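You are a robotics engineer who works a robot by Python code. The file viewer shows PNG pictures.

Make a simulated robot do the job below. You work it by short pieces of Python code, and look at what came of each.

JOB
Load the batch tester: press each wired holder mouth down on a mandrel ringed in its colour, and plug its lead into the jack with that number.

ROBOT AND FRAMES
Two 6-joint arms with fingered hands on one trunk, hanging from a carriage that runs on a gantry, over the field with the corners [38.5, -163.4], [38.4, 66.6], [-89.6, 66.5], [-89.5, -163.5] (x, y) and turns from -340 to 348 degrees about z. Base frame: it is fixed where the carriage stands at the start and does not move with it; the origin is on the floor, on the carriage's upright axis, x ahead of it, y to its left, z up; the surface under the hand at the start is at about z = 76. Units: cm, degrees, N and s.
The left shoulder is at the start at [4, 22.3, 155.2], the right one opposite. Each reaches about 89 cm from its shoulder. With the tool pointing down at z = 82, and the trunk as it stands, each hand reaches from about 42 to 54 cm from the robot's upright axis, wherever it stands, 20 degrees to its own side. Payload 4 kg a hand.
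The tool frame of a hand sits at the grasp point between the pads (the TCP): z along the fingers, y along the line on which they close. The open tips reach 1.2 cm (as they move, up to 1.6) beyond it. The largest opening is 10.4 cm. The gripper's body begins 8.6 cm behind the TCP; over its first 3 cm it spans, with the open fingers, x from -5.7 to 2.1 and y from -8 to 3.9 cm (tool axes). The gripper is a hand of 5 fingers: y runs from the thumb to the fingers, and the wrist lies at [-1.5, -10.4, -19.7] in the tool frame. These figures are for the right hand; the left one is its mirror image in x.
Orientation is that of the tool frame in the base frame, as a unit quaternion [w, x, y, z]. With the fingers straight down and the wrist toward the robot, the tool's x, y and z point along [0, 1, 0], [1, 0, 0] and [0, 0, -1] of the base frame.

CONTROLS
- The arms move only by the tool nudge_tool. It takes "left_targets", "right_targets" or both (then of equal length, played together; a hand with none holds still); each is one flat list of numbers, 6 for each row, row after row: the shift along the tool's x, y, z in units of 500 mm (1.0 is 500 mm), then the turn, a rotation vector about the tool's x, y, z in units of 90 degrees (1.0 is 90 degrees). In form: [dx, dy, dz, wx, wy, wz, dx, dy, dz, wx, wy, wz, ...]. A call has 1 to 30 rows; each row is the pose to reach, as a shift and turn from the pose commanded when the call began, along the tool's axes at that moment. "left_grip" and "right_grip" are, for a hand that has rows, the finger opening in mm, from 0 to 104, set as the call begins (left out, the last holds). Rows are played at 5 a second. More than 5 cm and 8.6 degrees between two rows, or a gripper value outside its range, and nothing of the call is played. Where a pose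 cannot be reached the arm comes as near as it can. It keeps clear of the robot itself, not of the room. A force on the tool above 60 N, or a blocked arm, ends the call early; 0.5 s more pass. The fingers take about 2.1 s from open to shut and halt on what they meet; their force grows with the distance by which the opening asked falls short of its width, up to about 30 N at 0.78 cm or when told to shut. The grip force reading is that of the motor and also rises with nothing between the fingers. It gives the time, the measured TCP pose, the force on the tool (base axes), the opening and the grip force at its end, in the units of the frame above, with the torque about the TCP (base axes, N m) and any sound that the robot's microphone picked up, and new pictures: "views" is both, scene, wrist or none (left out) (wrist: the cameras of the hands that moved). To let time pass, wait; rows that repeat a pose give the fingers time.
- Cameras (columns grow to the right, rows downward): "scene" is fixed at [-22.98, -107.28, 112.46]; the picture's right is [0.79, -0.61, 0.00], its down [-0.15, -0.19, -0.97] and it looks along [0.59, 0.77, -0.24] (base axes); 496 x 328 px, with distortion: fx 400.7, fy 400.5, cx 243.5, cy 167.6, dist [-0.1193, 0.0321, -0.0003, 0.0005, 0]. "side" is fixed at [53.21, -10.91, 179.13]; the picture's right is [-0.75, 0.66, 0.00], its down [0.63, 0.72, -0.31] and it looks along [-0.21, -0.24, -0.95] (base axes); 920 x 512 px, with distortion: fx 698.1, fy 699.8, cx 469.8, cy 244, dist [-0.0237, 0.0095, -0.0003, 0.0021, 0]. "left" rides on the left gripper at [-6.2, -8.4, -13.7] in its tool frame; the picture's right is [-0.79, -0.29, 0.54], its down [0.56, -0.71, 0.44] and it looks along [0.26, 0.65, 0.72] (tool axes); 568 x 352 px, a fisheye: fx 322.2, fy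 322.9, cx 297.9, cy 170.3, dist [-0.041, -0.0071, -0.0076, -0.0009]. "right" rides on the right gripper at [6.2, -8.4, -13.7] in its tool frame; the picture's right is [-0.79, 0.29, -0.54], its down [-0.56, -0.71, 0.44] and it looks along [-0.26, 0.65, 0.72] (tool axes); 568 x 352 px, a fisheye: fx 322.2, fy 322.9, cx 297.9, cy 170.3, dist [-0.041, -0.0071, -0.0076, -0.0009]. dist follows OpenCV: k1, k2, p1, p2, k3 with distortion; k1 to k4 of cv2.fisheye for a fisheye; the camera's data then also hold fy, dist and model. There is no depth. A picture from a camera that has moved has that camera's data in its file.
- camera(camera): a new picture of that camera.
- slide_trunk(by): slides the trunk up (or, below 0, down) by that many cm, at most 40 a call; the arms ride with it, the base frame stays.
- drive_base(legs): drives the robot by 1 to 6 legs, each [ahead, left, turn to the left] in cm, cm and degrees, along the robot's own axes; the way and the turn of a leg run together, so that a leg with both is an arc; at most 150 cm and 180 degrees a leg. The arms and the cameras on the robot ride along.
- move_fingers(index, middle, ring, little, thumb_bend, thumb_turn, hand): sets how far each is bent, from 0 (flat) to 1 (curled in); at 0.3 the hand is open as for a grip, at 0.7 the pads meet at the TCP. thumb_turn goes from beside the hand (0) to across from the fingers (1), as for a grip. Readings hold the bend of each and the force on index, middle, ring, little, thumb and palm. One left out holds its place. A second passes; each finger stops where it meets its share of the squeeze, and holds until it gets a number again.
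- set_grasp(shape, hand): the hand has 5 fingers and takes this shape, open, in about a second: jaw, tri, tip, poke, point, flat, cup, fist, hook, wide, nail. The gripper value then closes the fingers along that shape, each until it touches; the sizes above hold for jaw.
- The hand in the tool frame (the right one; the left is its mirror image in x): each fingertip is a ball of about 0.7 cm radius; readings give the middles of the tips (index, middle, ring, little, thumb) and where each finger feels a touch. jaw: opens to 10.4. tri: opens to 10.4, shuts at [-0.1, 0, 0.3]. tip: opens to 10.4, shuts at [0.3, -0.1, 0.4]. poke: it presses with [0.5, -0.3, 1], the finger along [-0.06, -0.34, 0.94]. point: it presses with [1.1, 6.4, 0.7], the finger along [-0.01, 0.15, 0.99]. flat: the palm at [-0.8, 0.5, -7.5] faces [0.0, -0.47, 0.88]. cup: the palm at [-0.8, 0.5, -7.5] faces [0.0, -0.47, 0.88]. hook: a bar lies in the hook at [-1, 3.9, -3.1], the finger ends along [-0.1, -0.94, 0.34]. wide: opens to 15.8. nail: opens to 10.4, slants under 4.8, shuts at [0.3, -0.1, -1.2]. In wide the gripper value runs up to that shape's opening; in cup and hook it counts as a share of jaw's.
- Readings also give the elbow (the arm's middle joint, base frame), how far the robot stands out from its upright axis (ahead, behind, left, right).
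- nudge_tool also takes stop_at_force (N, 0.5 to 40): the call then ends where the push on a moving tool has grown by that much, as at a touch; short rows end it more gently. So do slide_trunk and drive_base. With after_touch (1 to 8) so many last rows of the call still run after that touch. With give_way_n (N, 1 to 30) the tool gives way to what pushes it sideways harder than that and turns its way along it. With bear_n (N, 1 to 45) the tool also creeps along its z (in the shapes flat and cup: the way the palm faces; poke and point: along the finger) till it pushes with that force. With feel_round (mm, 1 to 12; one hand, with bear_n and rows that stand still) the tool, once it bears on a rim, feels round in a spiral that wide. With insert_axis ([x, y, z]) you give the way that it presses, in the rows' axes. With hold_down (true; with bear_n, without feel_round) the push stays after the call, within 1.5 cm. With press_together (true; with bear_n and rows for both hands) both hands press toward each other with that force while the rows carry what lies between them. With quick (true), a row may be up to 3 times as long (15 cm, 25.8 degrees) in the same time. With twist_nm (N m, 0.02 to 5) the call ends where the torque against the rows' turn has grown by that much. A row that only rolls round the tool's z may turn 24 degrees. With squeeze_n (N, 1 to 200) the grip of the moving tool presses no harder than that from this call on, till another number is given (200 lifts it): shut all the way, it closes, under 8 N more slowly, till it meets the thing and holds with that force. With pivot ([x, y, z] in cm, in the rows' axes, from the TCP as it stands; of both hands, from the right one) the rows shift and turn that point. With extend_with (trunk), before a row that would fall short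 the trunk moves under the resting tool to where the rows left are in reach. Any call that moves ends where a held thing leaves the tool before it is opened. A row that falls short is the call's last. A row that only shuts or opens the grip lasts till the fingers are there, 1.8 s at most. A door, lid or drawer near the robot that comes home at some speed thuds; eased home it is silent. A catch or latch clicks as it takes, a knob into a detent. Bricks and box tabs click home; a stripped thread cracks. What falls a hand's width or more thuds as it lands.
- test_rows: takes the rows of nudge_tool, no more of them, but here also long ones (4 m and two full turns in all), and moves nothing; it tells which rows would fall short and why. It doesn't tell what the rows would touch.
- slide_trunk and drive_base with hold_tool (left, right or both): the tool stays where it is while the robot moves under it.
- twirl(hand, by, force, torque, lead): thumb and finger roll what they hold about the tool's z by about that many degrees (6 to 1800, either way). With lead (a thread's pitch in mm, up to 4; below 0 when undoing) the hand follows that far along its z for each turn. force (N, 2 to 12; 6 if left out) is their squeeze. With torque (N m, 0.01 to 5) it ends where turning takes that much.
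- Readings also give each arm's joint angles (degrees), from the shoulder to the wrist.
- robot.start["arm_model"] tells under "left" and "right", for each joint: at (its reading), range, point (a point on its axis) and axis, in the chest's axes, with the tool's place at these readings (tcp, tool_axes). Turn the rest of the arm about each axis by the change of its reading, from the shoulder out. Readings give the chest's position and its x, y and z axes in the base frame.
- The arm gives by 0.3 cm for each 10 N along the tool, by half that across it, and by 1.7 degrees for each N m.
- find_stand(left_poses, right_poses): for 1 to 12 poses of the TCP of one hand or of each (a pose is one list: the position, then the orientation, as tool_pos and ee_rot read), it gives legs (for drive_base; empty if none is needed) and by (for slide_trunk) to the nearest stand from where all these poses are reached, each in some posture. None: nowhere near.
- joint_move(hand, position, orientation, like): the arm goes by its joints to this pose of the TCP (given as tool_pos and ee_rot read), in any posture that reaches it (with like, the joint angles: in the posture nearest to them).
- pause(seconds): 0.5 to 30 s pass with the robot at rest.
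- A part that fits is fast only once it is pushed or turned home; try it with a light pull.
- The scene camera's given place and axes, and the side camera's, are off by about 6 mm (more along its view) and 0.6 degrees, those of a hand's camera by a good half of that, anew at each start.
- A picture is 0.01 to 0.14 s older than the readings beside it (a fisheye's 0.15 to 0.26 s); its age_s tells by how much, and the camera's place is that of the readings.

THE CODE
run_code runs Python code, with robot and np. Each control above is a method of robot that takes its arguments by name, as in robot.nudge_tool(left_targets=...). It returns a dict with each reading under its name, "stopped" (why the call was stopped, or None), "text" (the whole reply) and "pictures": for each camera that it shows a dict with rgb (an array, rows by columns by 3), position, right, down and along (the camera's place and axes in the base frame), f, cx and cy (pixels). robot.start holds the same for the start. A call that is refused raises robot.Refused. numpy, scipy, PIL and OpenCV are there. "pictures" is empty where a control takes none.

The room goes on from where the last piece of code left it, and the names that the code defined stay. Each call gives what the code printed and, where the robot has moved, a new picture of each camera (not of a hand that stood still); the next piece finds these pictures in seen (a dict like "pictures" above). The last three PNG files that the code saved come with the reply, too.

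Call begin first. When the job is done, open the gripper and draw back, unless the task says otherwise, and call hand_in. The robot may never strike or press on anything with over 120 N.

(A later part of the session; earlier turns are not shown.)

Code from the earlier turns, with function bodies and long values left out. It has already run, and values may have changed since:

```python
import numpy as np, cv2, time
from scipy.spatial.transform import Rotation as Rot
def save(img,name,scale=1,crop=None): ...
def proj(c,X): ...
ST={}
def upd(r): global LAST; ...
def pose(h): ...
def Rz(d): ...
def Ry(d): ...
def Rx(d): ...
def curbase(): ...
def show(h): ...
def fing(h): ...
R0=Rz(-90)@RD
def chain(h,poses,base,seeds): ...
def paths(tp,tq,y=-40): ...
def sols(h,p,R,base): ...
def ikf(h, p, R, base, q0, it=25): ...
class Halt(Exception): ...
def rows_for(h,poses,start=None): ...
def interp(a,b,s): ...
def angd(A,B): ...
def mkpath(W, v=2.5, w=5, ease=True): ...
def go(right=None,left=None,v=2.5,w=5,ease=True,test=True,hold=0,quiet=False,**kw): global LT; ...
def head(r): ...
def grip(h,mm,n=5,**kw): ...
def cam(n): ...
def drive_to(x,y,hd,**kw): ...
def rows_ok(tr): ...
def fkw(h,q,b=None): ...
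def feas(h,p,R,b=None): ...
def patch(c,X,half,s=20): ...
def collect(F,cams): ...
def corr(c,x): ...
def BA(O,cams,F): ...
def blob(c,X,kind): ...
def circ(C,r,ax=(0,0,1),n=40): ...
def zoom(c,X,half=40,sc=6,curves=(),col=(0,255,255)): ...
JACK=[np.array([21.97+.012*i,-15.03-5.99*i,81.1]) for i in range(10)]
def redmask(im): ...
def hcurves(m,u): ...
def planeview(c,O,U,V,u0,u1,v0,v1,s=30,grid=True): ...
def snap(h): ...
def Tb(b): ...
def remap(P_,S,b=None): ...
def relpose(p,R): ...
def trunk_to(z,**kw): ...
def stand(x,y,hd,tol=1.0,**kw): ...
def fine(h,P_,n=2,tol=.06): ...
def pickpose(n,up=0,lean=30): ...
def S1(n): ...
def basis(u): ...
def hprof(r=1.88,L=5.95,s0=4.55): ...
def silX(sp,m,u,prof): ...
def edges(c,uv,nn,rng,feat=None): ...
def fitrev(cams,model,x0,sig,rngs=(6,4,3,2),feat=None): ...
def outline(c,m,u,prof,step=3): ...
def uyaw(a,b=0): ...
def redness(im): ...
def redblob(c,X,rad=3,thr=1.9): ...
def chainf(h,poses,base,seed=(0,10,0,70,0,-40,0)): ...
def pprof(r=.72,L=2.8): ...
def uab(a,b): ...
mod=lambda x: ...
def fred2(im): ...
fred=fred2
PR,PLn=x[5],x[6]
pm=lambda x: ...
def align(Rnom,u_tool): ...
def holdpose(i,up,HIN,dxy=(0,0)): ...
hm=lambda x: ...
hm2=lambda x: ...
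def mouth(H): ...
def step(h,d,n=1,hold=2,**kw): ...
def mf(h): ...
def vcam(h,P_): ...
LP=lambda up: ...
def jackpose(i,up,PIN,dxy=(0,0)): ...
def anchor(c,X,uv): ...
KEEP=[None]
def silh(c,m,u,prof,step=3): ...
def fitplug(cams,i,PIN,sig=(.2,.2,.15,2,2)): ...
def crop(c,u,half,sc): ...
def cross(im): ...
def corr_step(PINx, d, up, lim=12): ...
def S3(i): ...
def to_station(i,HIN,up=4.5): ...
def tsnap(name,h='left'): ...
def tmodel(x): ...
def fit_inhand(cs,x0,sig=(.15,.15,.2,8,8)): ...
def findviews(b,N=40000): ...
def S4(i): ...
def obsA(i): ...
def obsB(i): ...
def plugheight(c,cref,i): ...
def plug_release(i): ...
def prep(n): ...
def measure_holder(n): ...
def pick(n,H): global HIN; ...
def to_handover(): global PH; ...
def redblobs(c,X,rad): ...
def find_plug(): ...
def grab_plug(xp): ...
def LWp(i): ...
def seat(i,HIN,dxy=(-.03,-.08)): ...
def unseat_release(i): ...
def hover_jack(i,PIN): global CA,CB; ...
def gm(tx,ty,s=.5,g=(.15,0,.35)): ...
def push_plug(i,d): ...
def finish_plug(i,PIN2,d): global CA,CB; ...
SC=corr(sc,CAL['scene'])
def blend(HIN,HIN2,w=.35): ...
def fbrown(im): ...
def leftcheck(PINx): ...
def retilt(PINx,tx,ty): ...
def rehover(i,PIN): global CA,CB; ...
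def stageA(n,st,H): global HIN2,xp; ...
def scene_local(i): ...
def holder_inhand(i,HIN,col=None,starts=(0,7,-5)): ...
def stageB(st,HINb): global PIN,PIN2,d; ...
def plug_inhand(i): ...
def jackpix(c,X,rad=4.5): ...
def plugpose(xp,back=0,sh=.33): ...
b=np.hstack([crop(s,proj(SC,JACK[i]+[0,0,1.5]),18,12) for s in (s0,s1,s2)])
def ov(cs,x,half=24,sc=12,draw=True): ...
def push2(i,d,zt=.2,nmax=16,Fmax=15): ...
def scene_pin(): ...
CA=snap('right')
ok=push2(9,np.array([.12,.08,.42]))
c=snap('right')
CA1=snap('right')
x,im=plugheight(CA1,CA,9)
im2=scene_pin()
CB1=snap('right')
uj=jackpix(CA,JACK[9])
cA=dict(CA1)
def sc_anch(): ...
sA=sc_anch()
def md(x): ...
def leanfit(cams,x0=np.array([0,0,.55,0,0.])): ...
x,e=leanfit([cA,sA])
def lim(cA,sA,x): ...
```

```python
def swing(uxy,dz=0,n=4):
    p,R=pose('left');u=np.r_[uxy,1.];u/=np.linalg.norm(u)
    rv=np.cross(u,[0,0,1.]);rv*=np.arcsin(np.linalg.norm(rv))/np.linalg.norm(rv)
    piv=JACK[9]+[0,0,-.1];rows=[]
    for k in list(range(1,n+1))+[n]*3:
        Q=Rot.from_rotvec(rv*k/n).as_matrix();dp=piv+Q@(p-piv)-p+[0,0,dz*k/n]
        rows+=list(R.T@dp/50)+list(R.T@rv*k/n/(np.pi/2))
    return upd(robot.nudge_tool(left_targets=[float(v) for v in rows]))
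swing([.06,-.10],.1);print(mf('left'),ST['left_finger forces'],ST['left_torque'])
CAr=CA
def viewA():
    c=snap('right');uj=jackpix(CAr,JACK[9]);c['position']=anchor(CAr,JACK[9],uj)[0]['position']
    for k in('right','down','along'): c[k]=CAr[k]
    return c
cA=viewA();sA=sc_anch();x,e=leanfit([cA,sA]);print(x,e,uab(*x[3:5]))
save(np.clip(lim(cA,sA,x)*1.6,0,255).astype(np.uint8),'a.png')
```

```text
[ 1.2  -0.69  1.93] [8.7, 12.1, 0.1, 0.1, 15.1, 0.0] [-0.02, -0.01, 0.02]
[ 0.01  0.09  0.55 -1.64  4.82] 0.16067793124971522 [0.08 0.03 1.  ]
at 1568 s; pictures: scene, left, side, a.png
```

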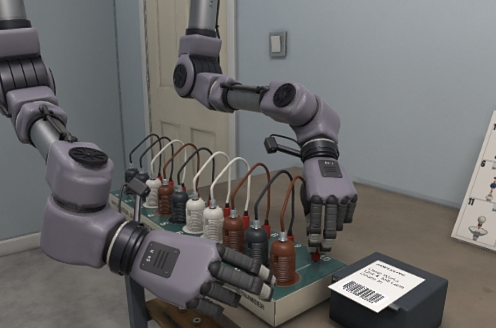

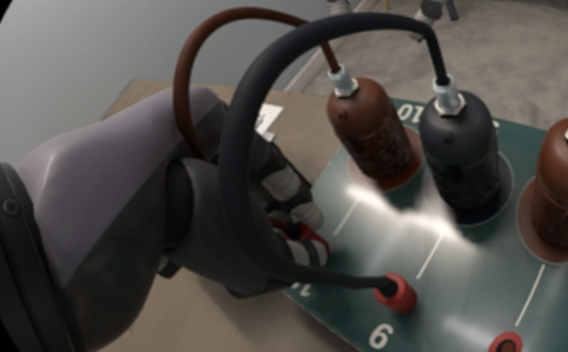

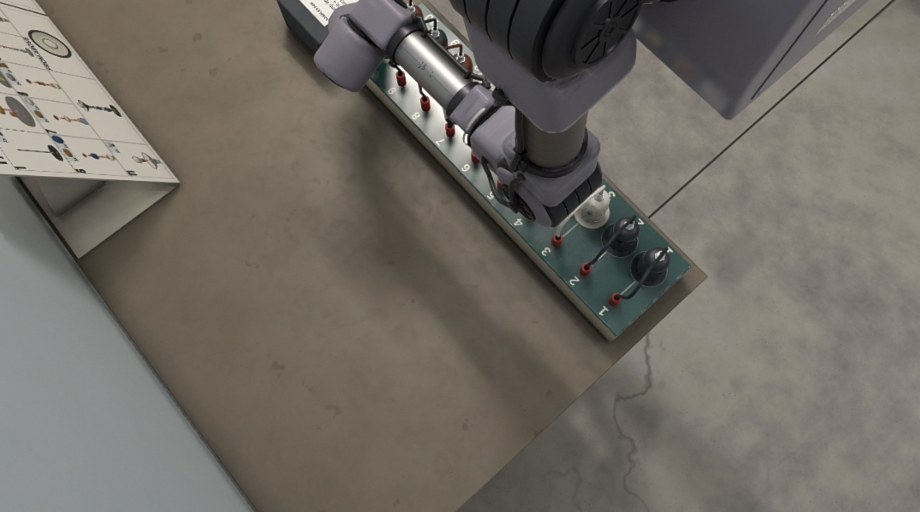

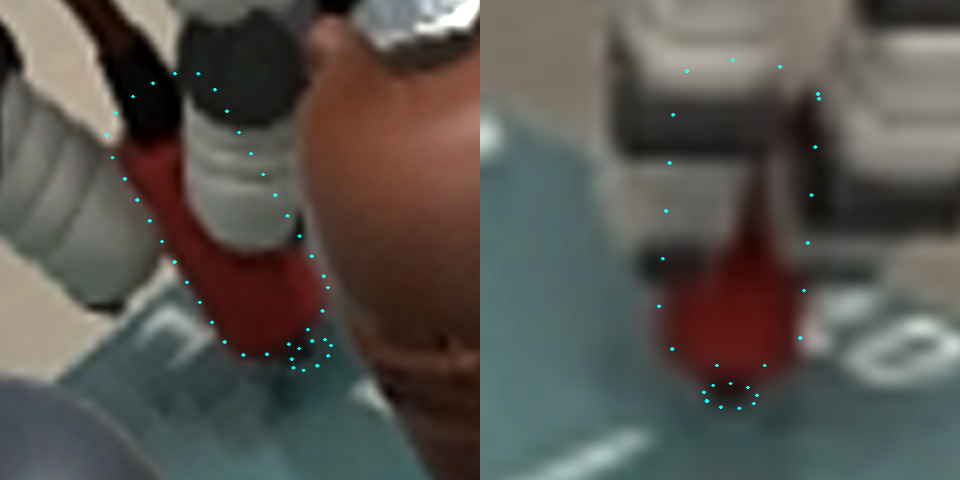

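```python
def push3(nmax=10,Fmax=15):
    ok=False
    for k in range(nmax):
        r=step('left',[0,0,-.15],1,3);F=mf('left')
        cA=viewA();sA=sc_anch();x,e=leanfit([cA,sA]);h=x[2]
        ft=np.array(ST['left_fingertips']);g=ft[1,1]-ft[4,1]
        print(F.round(1),x.round(2),round(g,2),ST['left_finger forces'],r.get('sound'))
        if r['stopped']: print(r['stopped']);break
        if F[2]>13 and h<.08: ok=True;break
        if F[2]>Fmax or (F[2]>11 and h>.5) or np.hypot(*F[:2])>5: break
    save(np.clip(lim(cA,sA,x)*1.6,0,255).astype(np.uint8),'a.png')
    return ok
ok=push3();print(ok)
```

```text
[1.5 0.2 5.7] [ 0.01  0.04  0.54 -2.15  3.27] 2.11 [8.9, 12.3, 0.0, 0.1, 15.9, 0.0] None
[1.3 1.6 7.9] [ 0.01  0.02  0.53 -1.47  4.33] 2.06 [9.0, 11.6, 0.1, 0.0, 16.7, 0.0] None
[1.2 1.5 8.9] [ 0.01  0.02  0.51 -1.43  3.13] 2.06 [9.2, 11.6, 0.0, 0.0, 17.0, 0.1] None
[1.  1.3 8.5] [ 0.01  0.02  0.33 -1.78  1.79] 2.06 [9.3, 11.5, 0.0, 0.0, 16.8, 0.0] None
[1.2 1.7 7.9] [ 0.    0.02  0.27 -2.16  0.55] 2.06 [9.2, 11.5, 0.0, 0.1, 16.8, 0.1] None
[ 0.2  3.6 10.7] [ 0.01  0.01  0.13 -0.66  0.8 ] 2.06 [9.9, 10.9, 0.1, 0.0, 17.9, 0.0] None
[ 0.1  2.4 11.7] [ 0.    0.01  0.13 -1.72  0.44] 2.06 [10.1, 11.4, 0.1, 0.0, 17.4, 0.0] None
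[-0.4  3.6 16.1] [ 0.    0.01  0.12 -1.59  0.52] 2.06 [10.4, 11.4, 0.0, 0.0, 18.8, 0.0] None
False
at 1575 s; pictures: scene, left, side, a.png
```

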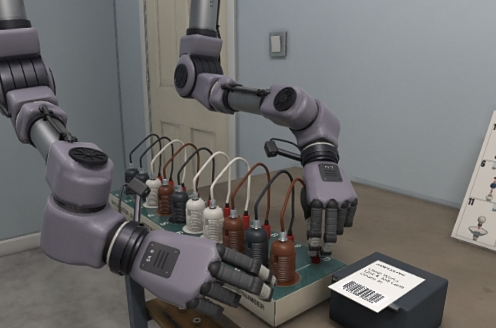

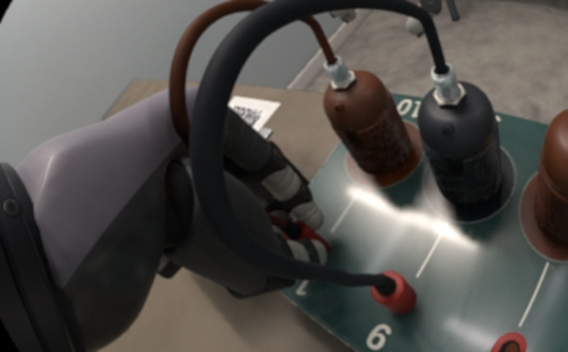

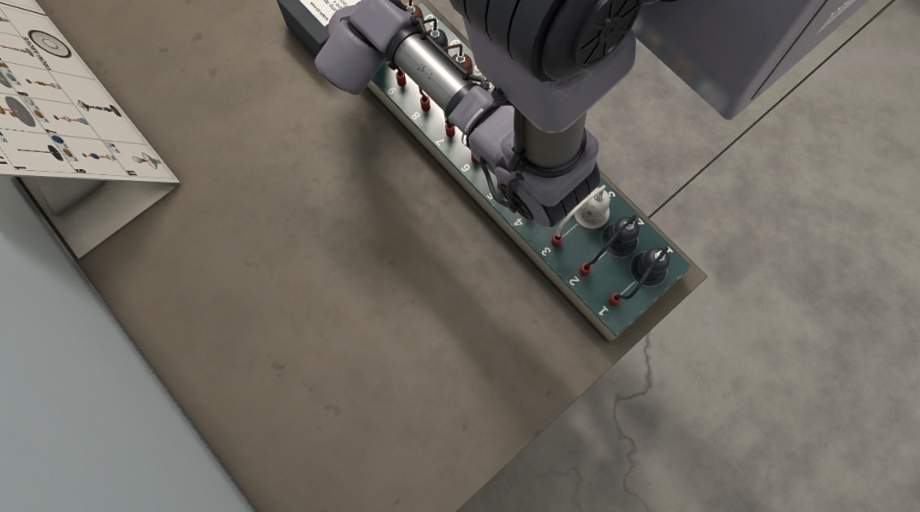

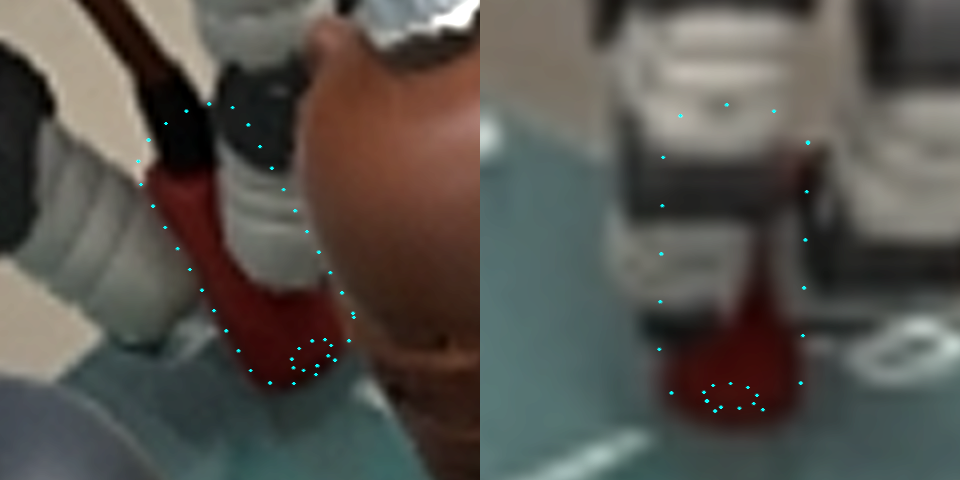

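```python
x,im=plugheight(snap('right'),CA,9);print('held',x)
F=mf('left');step('left',[F[0]*.01,F[1]*.01,max(F[2],0)*.035],1,2);print(mf('left'))
grip('left',26,4)
p,R=pose('left');print(p,R)
go(left=[(p+[2.6,-1.3,1.5],R),(p+[6.5,-1.5,5],R),(p+[10,-1,12],Rz(-30)@Ry(20)@R0)],v=1.2)
print(ST['left_force'])
c=snap('right');x,im=plugheight(c,CA,9);print('final',x)
cA=viewA();sA=sc_anch();x2,e=leanfit([cA,sA],np.array([0,0,.1,0,0.]));print(x2)
save(np.hstack([im,zoom(c,JACK[9]+[-3,0,5],80,3),crop(sA,proj(SC,JACK[9]+[-3,2,4]),40,6)]),'b.png')
```

```text
held [ 0.    0.07  0.15 -0.37  0.01]
[-0.05 -1.17  2.46]
[ 22.1  -68.58  83.16] [[ 0.84 -0.53 -0.12]
 [-0.54 -0.84 -0.06]
 [-0.07  0.12 -0.99]]
[-0.8, -0.8, -1.9]
final [ 0.    0.09  0.19 -0.28 -0.01]
[0.01 0.07 0.14 0.1  1.37]
at 1582 s; pictures: scene, left, side, b.png
```

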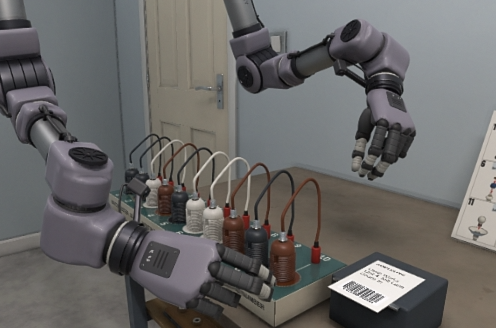

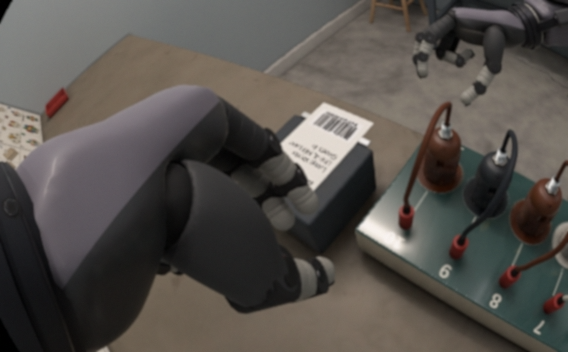

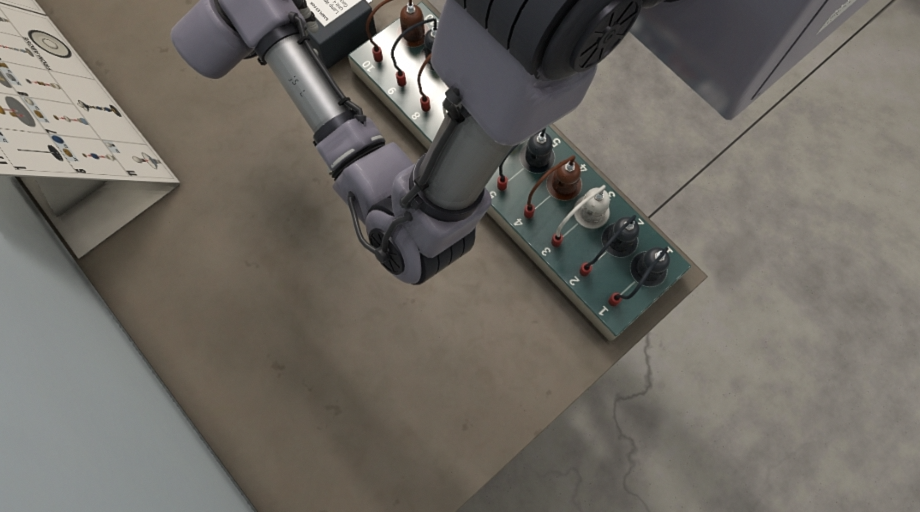

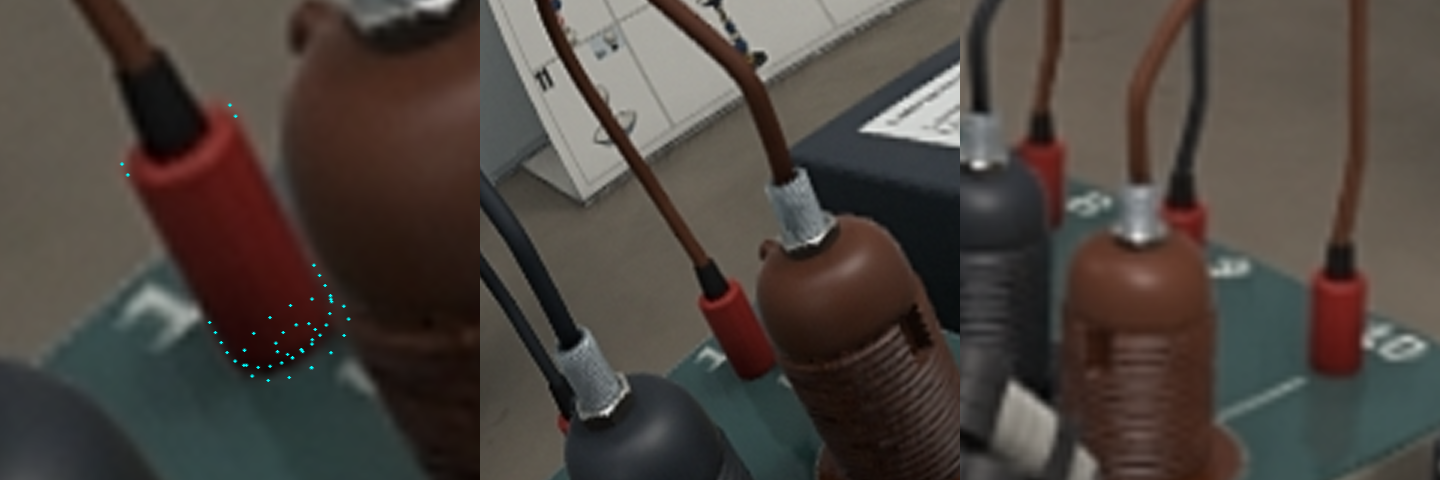

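```python
Rv=Rz(-25)@Ry(48)@R0
go(left=(np.array([35,-70.,90.]),Rv),v=1.5,w=5,hold=3);upd(robot.pause(seconds=.5))
cl=snap('left');s=sc_anch()
def allfit(c,idx,sig=(.02,.3,.5,1,1)):
    out=[];ims=[]
    for i in idx:
        m_=lambda x,i=i:(JACK[i]+x[:3],uab(x[3],x[4]),pprof(PR,PLn))
        x,e=fitrev([c],m_,np.zeros(5),list(sig),feat=fred);out.append(x[:3]);print(i+1,x.round(2),round(e,2))
        hf=int(2.4*c['f']/np.linalg.norm(JACK[i]-c['position'])) 
        ims.append(cv2.resize(zoom(c,JACK[i]+[0,0,1.3],hf,8,[outline(c,*m_(x))]),(340,340)))
    return np.array(out),np.hstack(ims)
o1,i1=allfit(cl,[9,8,7,6]);o2,i2=allfit(s,[9,8,7,6])
save(np.vstack([i1,i2]),'a.png');print(cl['position'])
```

```text
!! left off by 0.36 0.3 
10 [ 0.    0.   -0.27 -0.04  0.11] 0.17
9 [ 0.    0.02 -0.23  0.04  0.11] 0.12
8 [ 0.    0.05 -0.21 -0.14  0.17] 0.17
7 [ 0.    0.1  -0.21 -0.11  0.17] 0.11
10 [-0.    0.04  0.03  0.03  0.01] 0.22
9 [ 0.   -0.09 -0.33 -0.01 -0.02] 0.3
8 [-0.    0.05 -0.32  0.01  0.  ] 0.16
7 [-0.    0.06 -0.09  0.05  0.06] 0.24
[ 44.11 -64.59 103.57]
at 1585 s; pictures: scene, left, side, a.png
```

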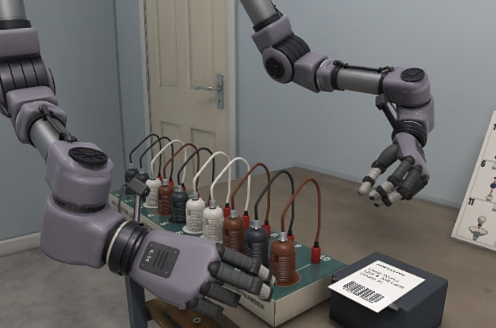

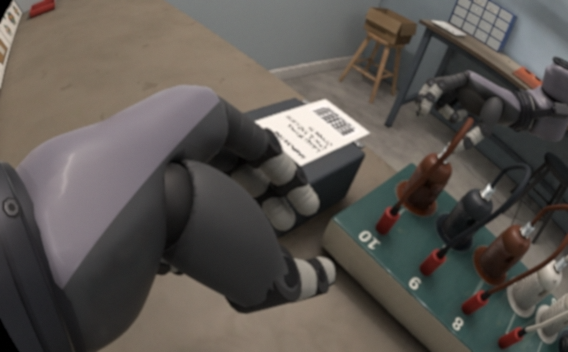

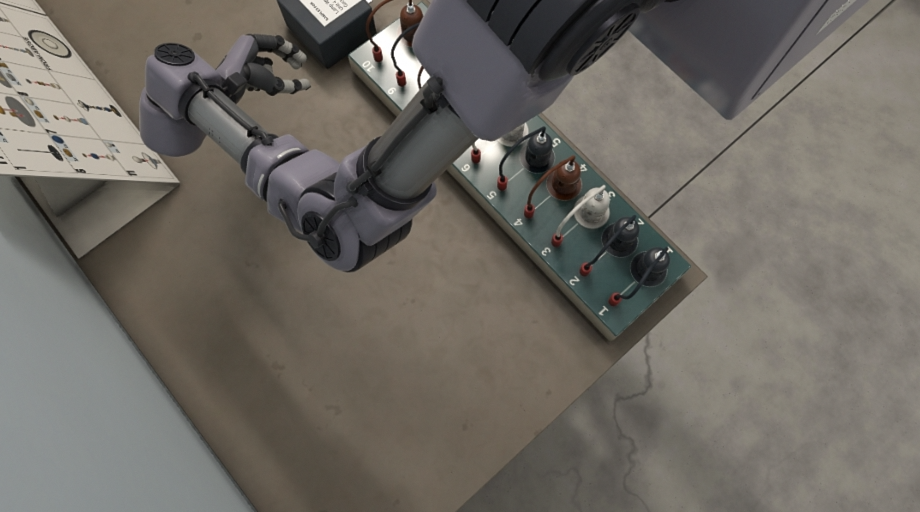

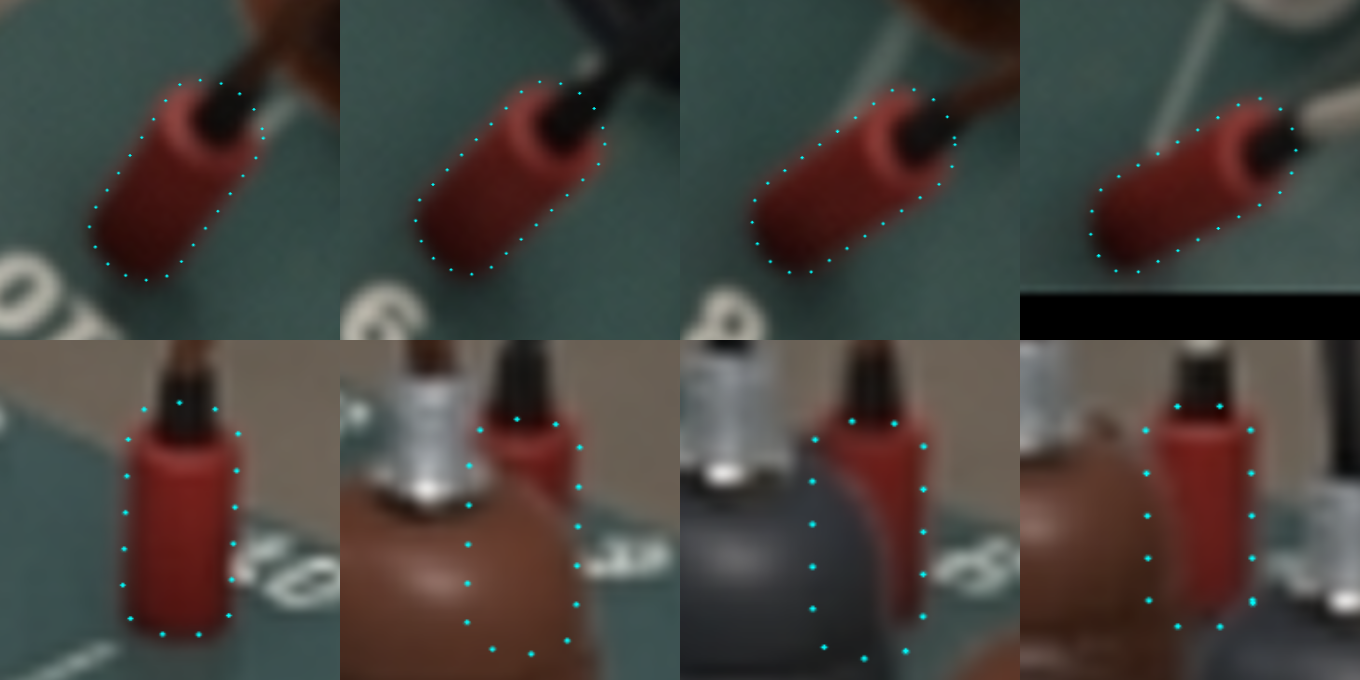

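```python
p,R=pose('right')
go(right=[(p+[-3,0,3],R),(np.array([0,p[1],99.]),Rz(15)@Ry(-45)@R0)],left=(np.array([36,-70.,91.]),Rv),v=2.5,w=6,hold=2)
b=curbase();print(b)
views=[];allims=[]
for k,(dy,idx) in enumerate(((0,[9,8,7,6]),(19.5,[6,5,4,3]),(39,[3,2,1,0]))):
    if dy: drive_to(b[0],b[1]+dy,-90)
    upd(robot.pause(seconds=.6));c=snap('left');views.append(c)
    o,im=allfit(c,idx);allims.append(im);print()
save(np.vstack(allims),'a.png',.8)
save(np.hstack([cv2.resize(c['rgb'][110:352,330:568],None,fx=2,fy=2,interpolation=cv2.INTER_CUBIC) for c in views]),'b.png')
```

```text
Traceback (most recent call last):
  File "code128", line 2, in <module>
    go(right=[(p+[-3,0,3],R),(np.array([0,p[1],99.]),Rz(15)@Ry(-45)@R0)],left=(np.array([36,-70.,91.]),Rv),v=2.5,w=6,hold=2)
    ~~^^^^^^^^^^^^^^^^^^^^^^^^^^^^^^^^^^^^^^^^^^^^^^^^^^^^^^^^^^^^^^^^^^^^^^^^^^^^^^^^^^^^^^^^^^^^^^^^^^^^^^^^^^^^^^^^^^^^^^
IndexError: list index out of range
at 1585 s; pictures: none, as the robot has not moved
```

```python
p,R=pose('right')
go(right=[(p+[-3,0,3],R),(np.array([0,p[1],99.]),Rz(15)@Ry(-45)@R0)],v=2.5,w=6)
go(left=(np.array([36,-70.,91.]),Rv),hold=2)
b=curbase();print(b,pose('right')[0],pose('left')[0])
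views=[];allims=[]
for k,(dy,idx) in enumerate(((0,[9,8,7,6]),(18,[6,5,4,3]),(36,[3,2,1,0]))):
    if dy: drive_to(b[0],b[1]+dy,-90)
    upd(robot.pause(seconds=.6));c=snap('left');views.append(c)
    o,im=allfit(c,idx);allims.append(im);print()
save(np.vstack(allims),'a.png',.8)
save(np.hstack([cv2.resize(c['rgb'][110:352,330:568],None,fx=2,fy=2,interpolation=cv2.INTER_CUBIC) for c in views]),'b.png')
```

```text
!! right off by 0.4 0.3 
(8.07, -26.24, -90.0, 143.19) [  0.17 -72.8   99.  ] [ 36.04 -70.14  90.72]
10 [ 0.   -0.14 -0.15 -0.05  0.07] 0.15
9 [ 0.   -0.14 -0.13  0.1   0.07] 0.09
8 [-0.   -0.13 -0.09 -0.03  0.12] 0.16
7 [-0.   -0.11 -0.09 -0.09  0.14] 0.11

7 [-0.    0.03 -0.09 -0.01  0.08] 0.15
6 [-0.    0.02 -0.04  0.    0.09] 0.08
5 [-0.    0.02 -0.03 -0.01  0.12] 0.06
4 [-0.    0.03  0.02 -0.08  0.15] 0.13

4 [-0.   -0.23  0.12  0.07  0.11] 0.16
3 [-0.   -0.25  0.19  0.01  0.09] 0.2
2 [-0.   -0.26  0.13 -0.17  0.15] 0.18
1 [-0.   -0.33  0.18 -0.02  0.08] 0.17
at 1593 s; pictures: scene, right, left, side, a.png, b.png
```

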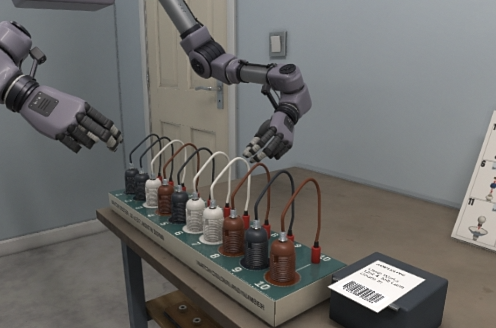

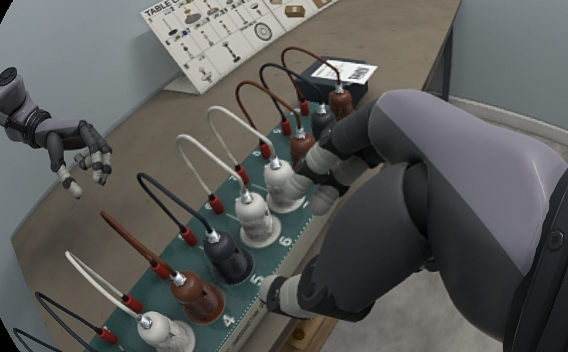

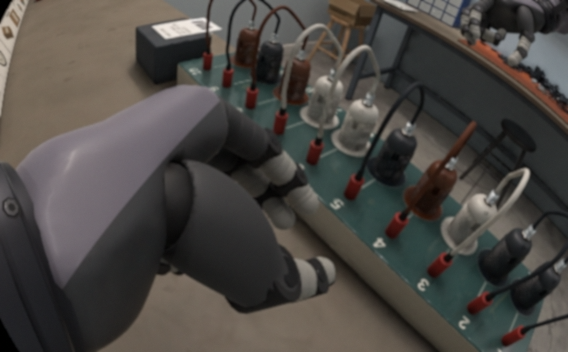

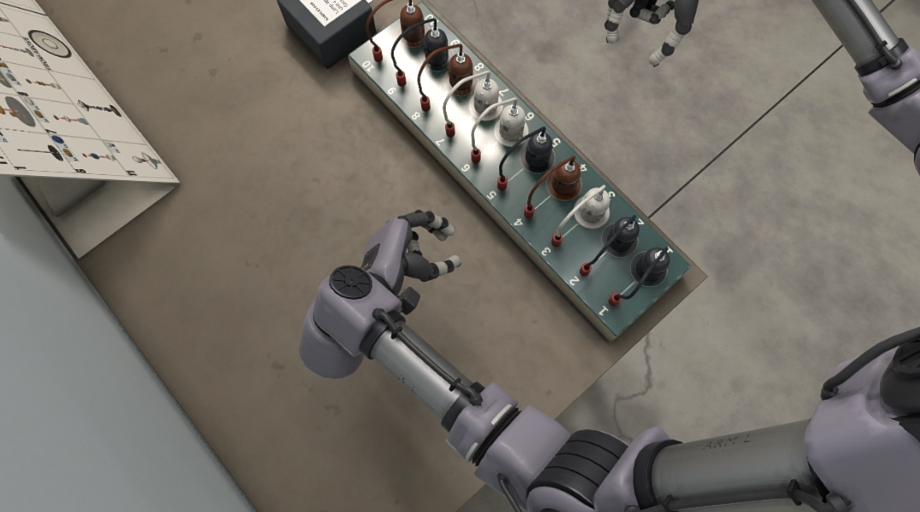

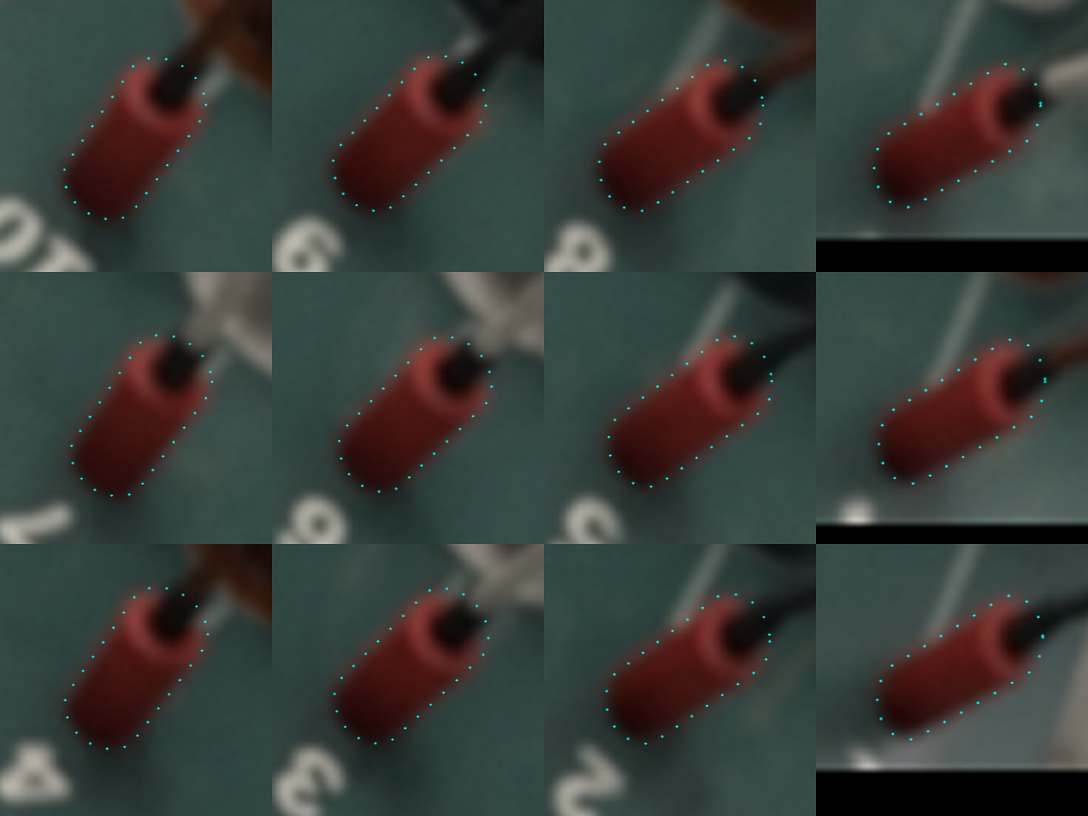

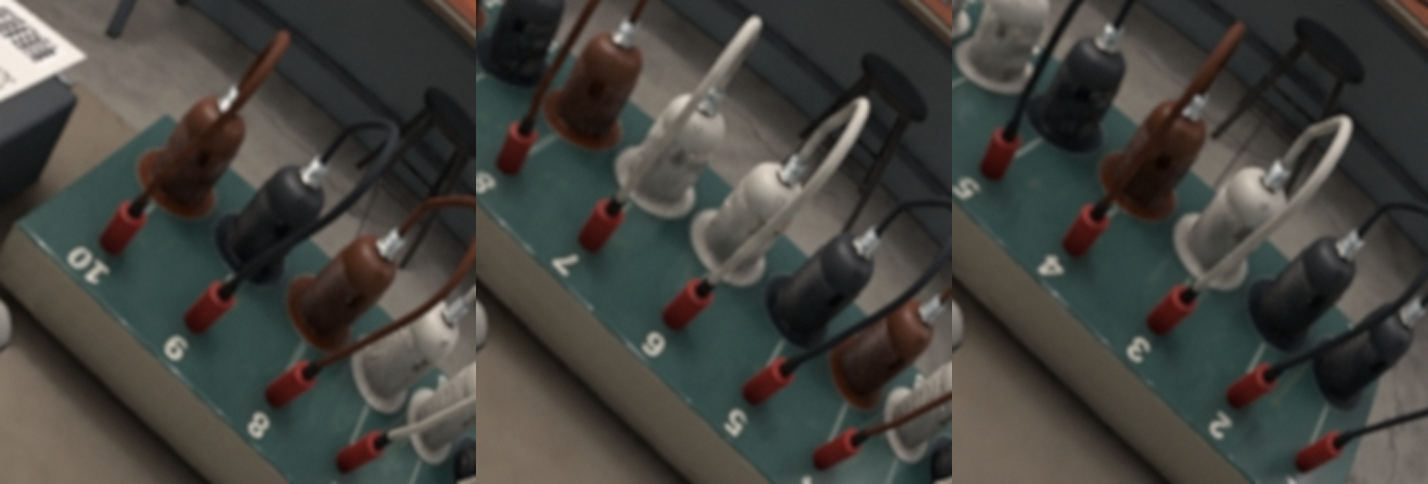

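```python
trunk_to(156)
b=curbase();drive_to(b[0]-3,b[1]+22,-90)
grip('left',80,6);grip('right',80,6)
upd(robot.pause(seconds=3))
ss=[snap('scene') for k in range(4)];s=dict(ss[0]);s['rgb']=np.mean([a['rgb'] for a in ss],0).astype(np.uint8)
im=cv2.resize(s['rgb'][120:310,100:350],None,fx=5,fy=5,interpolation=cv2.INTER_CUBIC)
save(np.clip(im*1.3,0,255).astype(np.uint8),'a.png')
sd=snap('side');save(cv2.resize(sd['rgb'][0:350,330:720],None,fx=3,fy=3,interpolation=cv2.INTER_CUBIC),'b.png')
print(pose('left')[0],pose('right')[0],ST['left_force'],ST['right_force'],ST['left_gripper_width'],ST['right_gripper_width'])
```

```text
[ 33.29 -12.99 103.68] [ -2.43 -16.2  111.76] [0.1, -0.1, -0.2] [-0.7, 0.3, -1.0] 8.12 7.78
at 1604 s; pictures: scene, right, left, side, a.png, b.png
```

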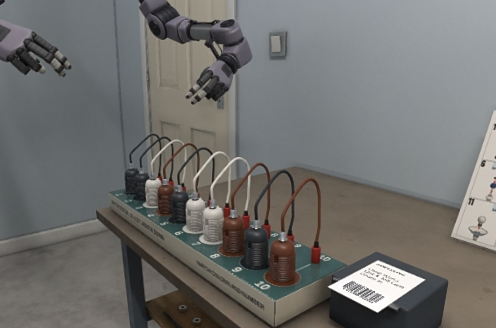

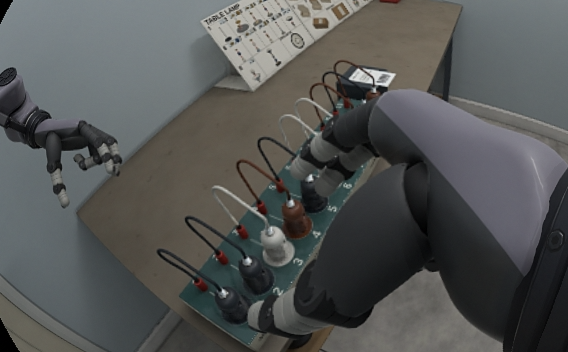

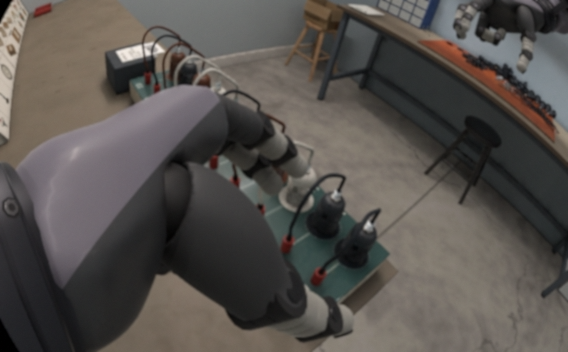

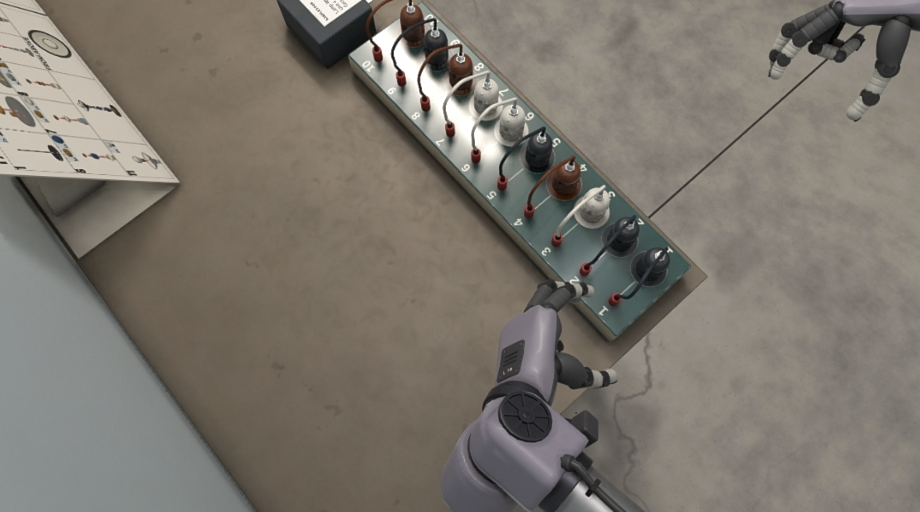

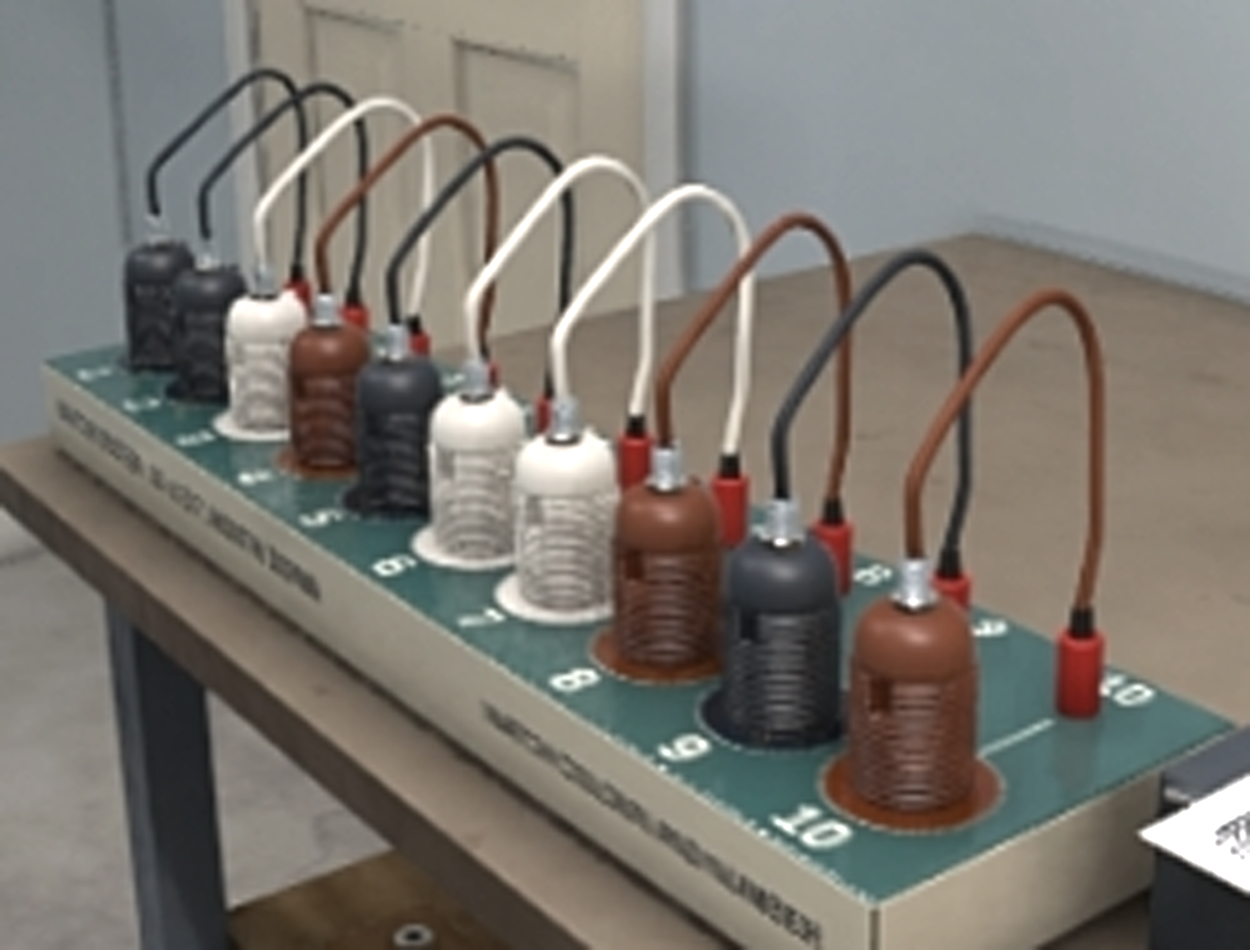

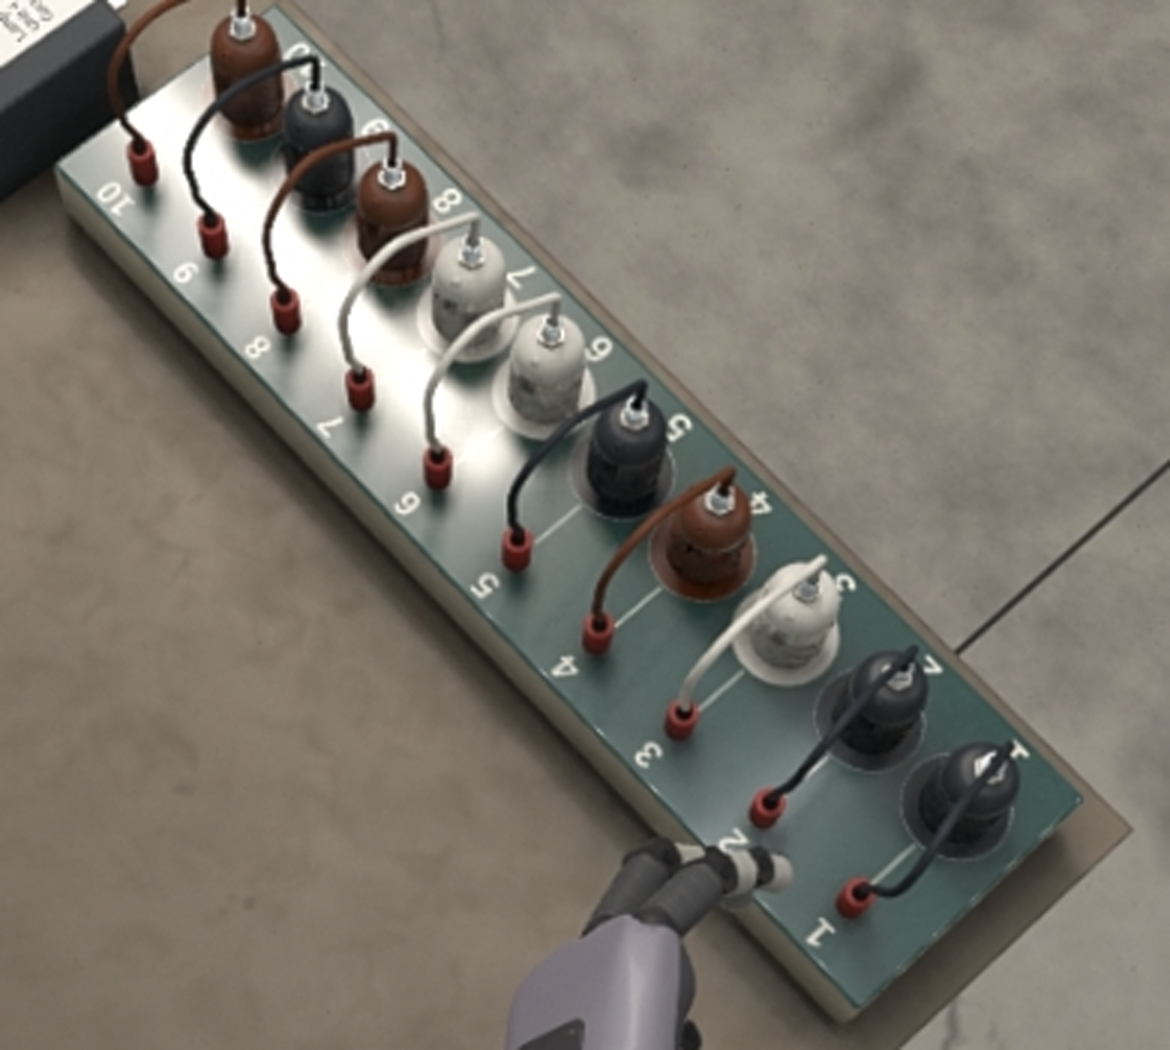

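Request:
hand_in()

```text
Handed in.
```

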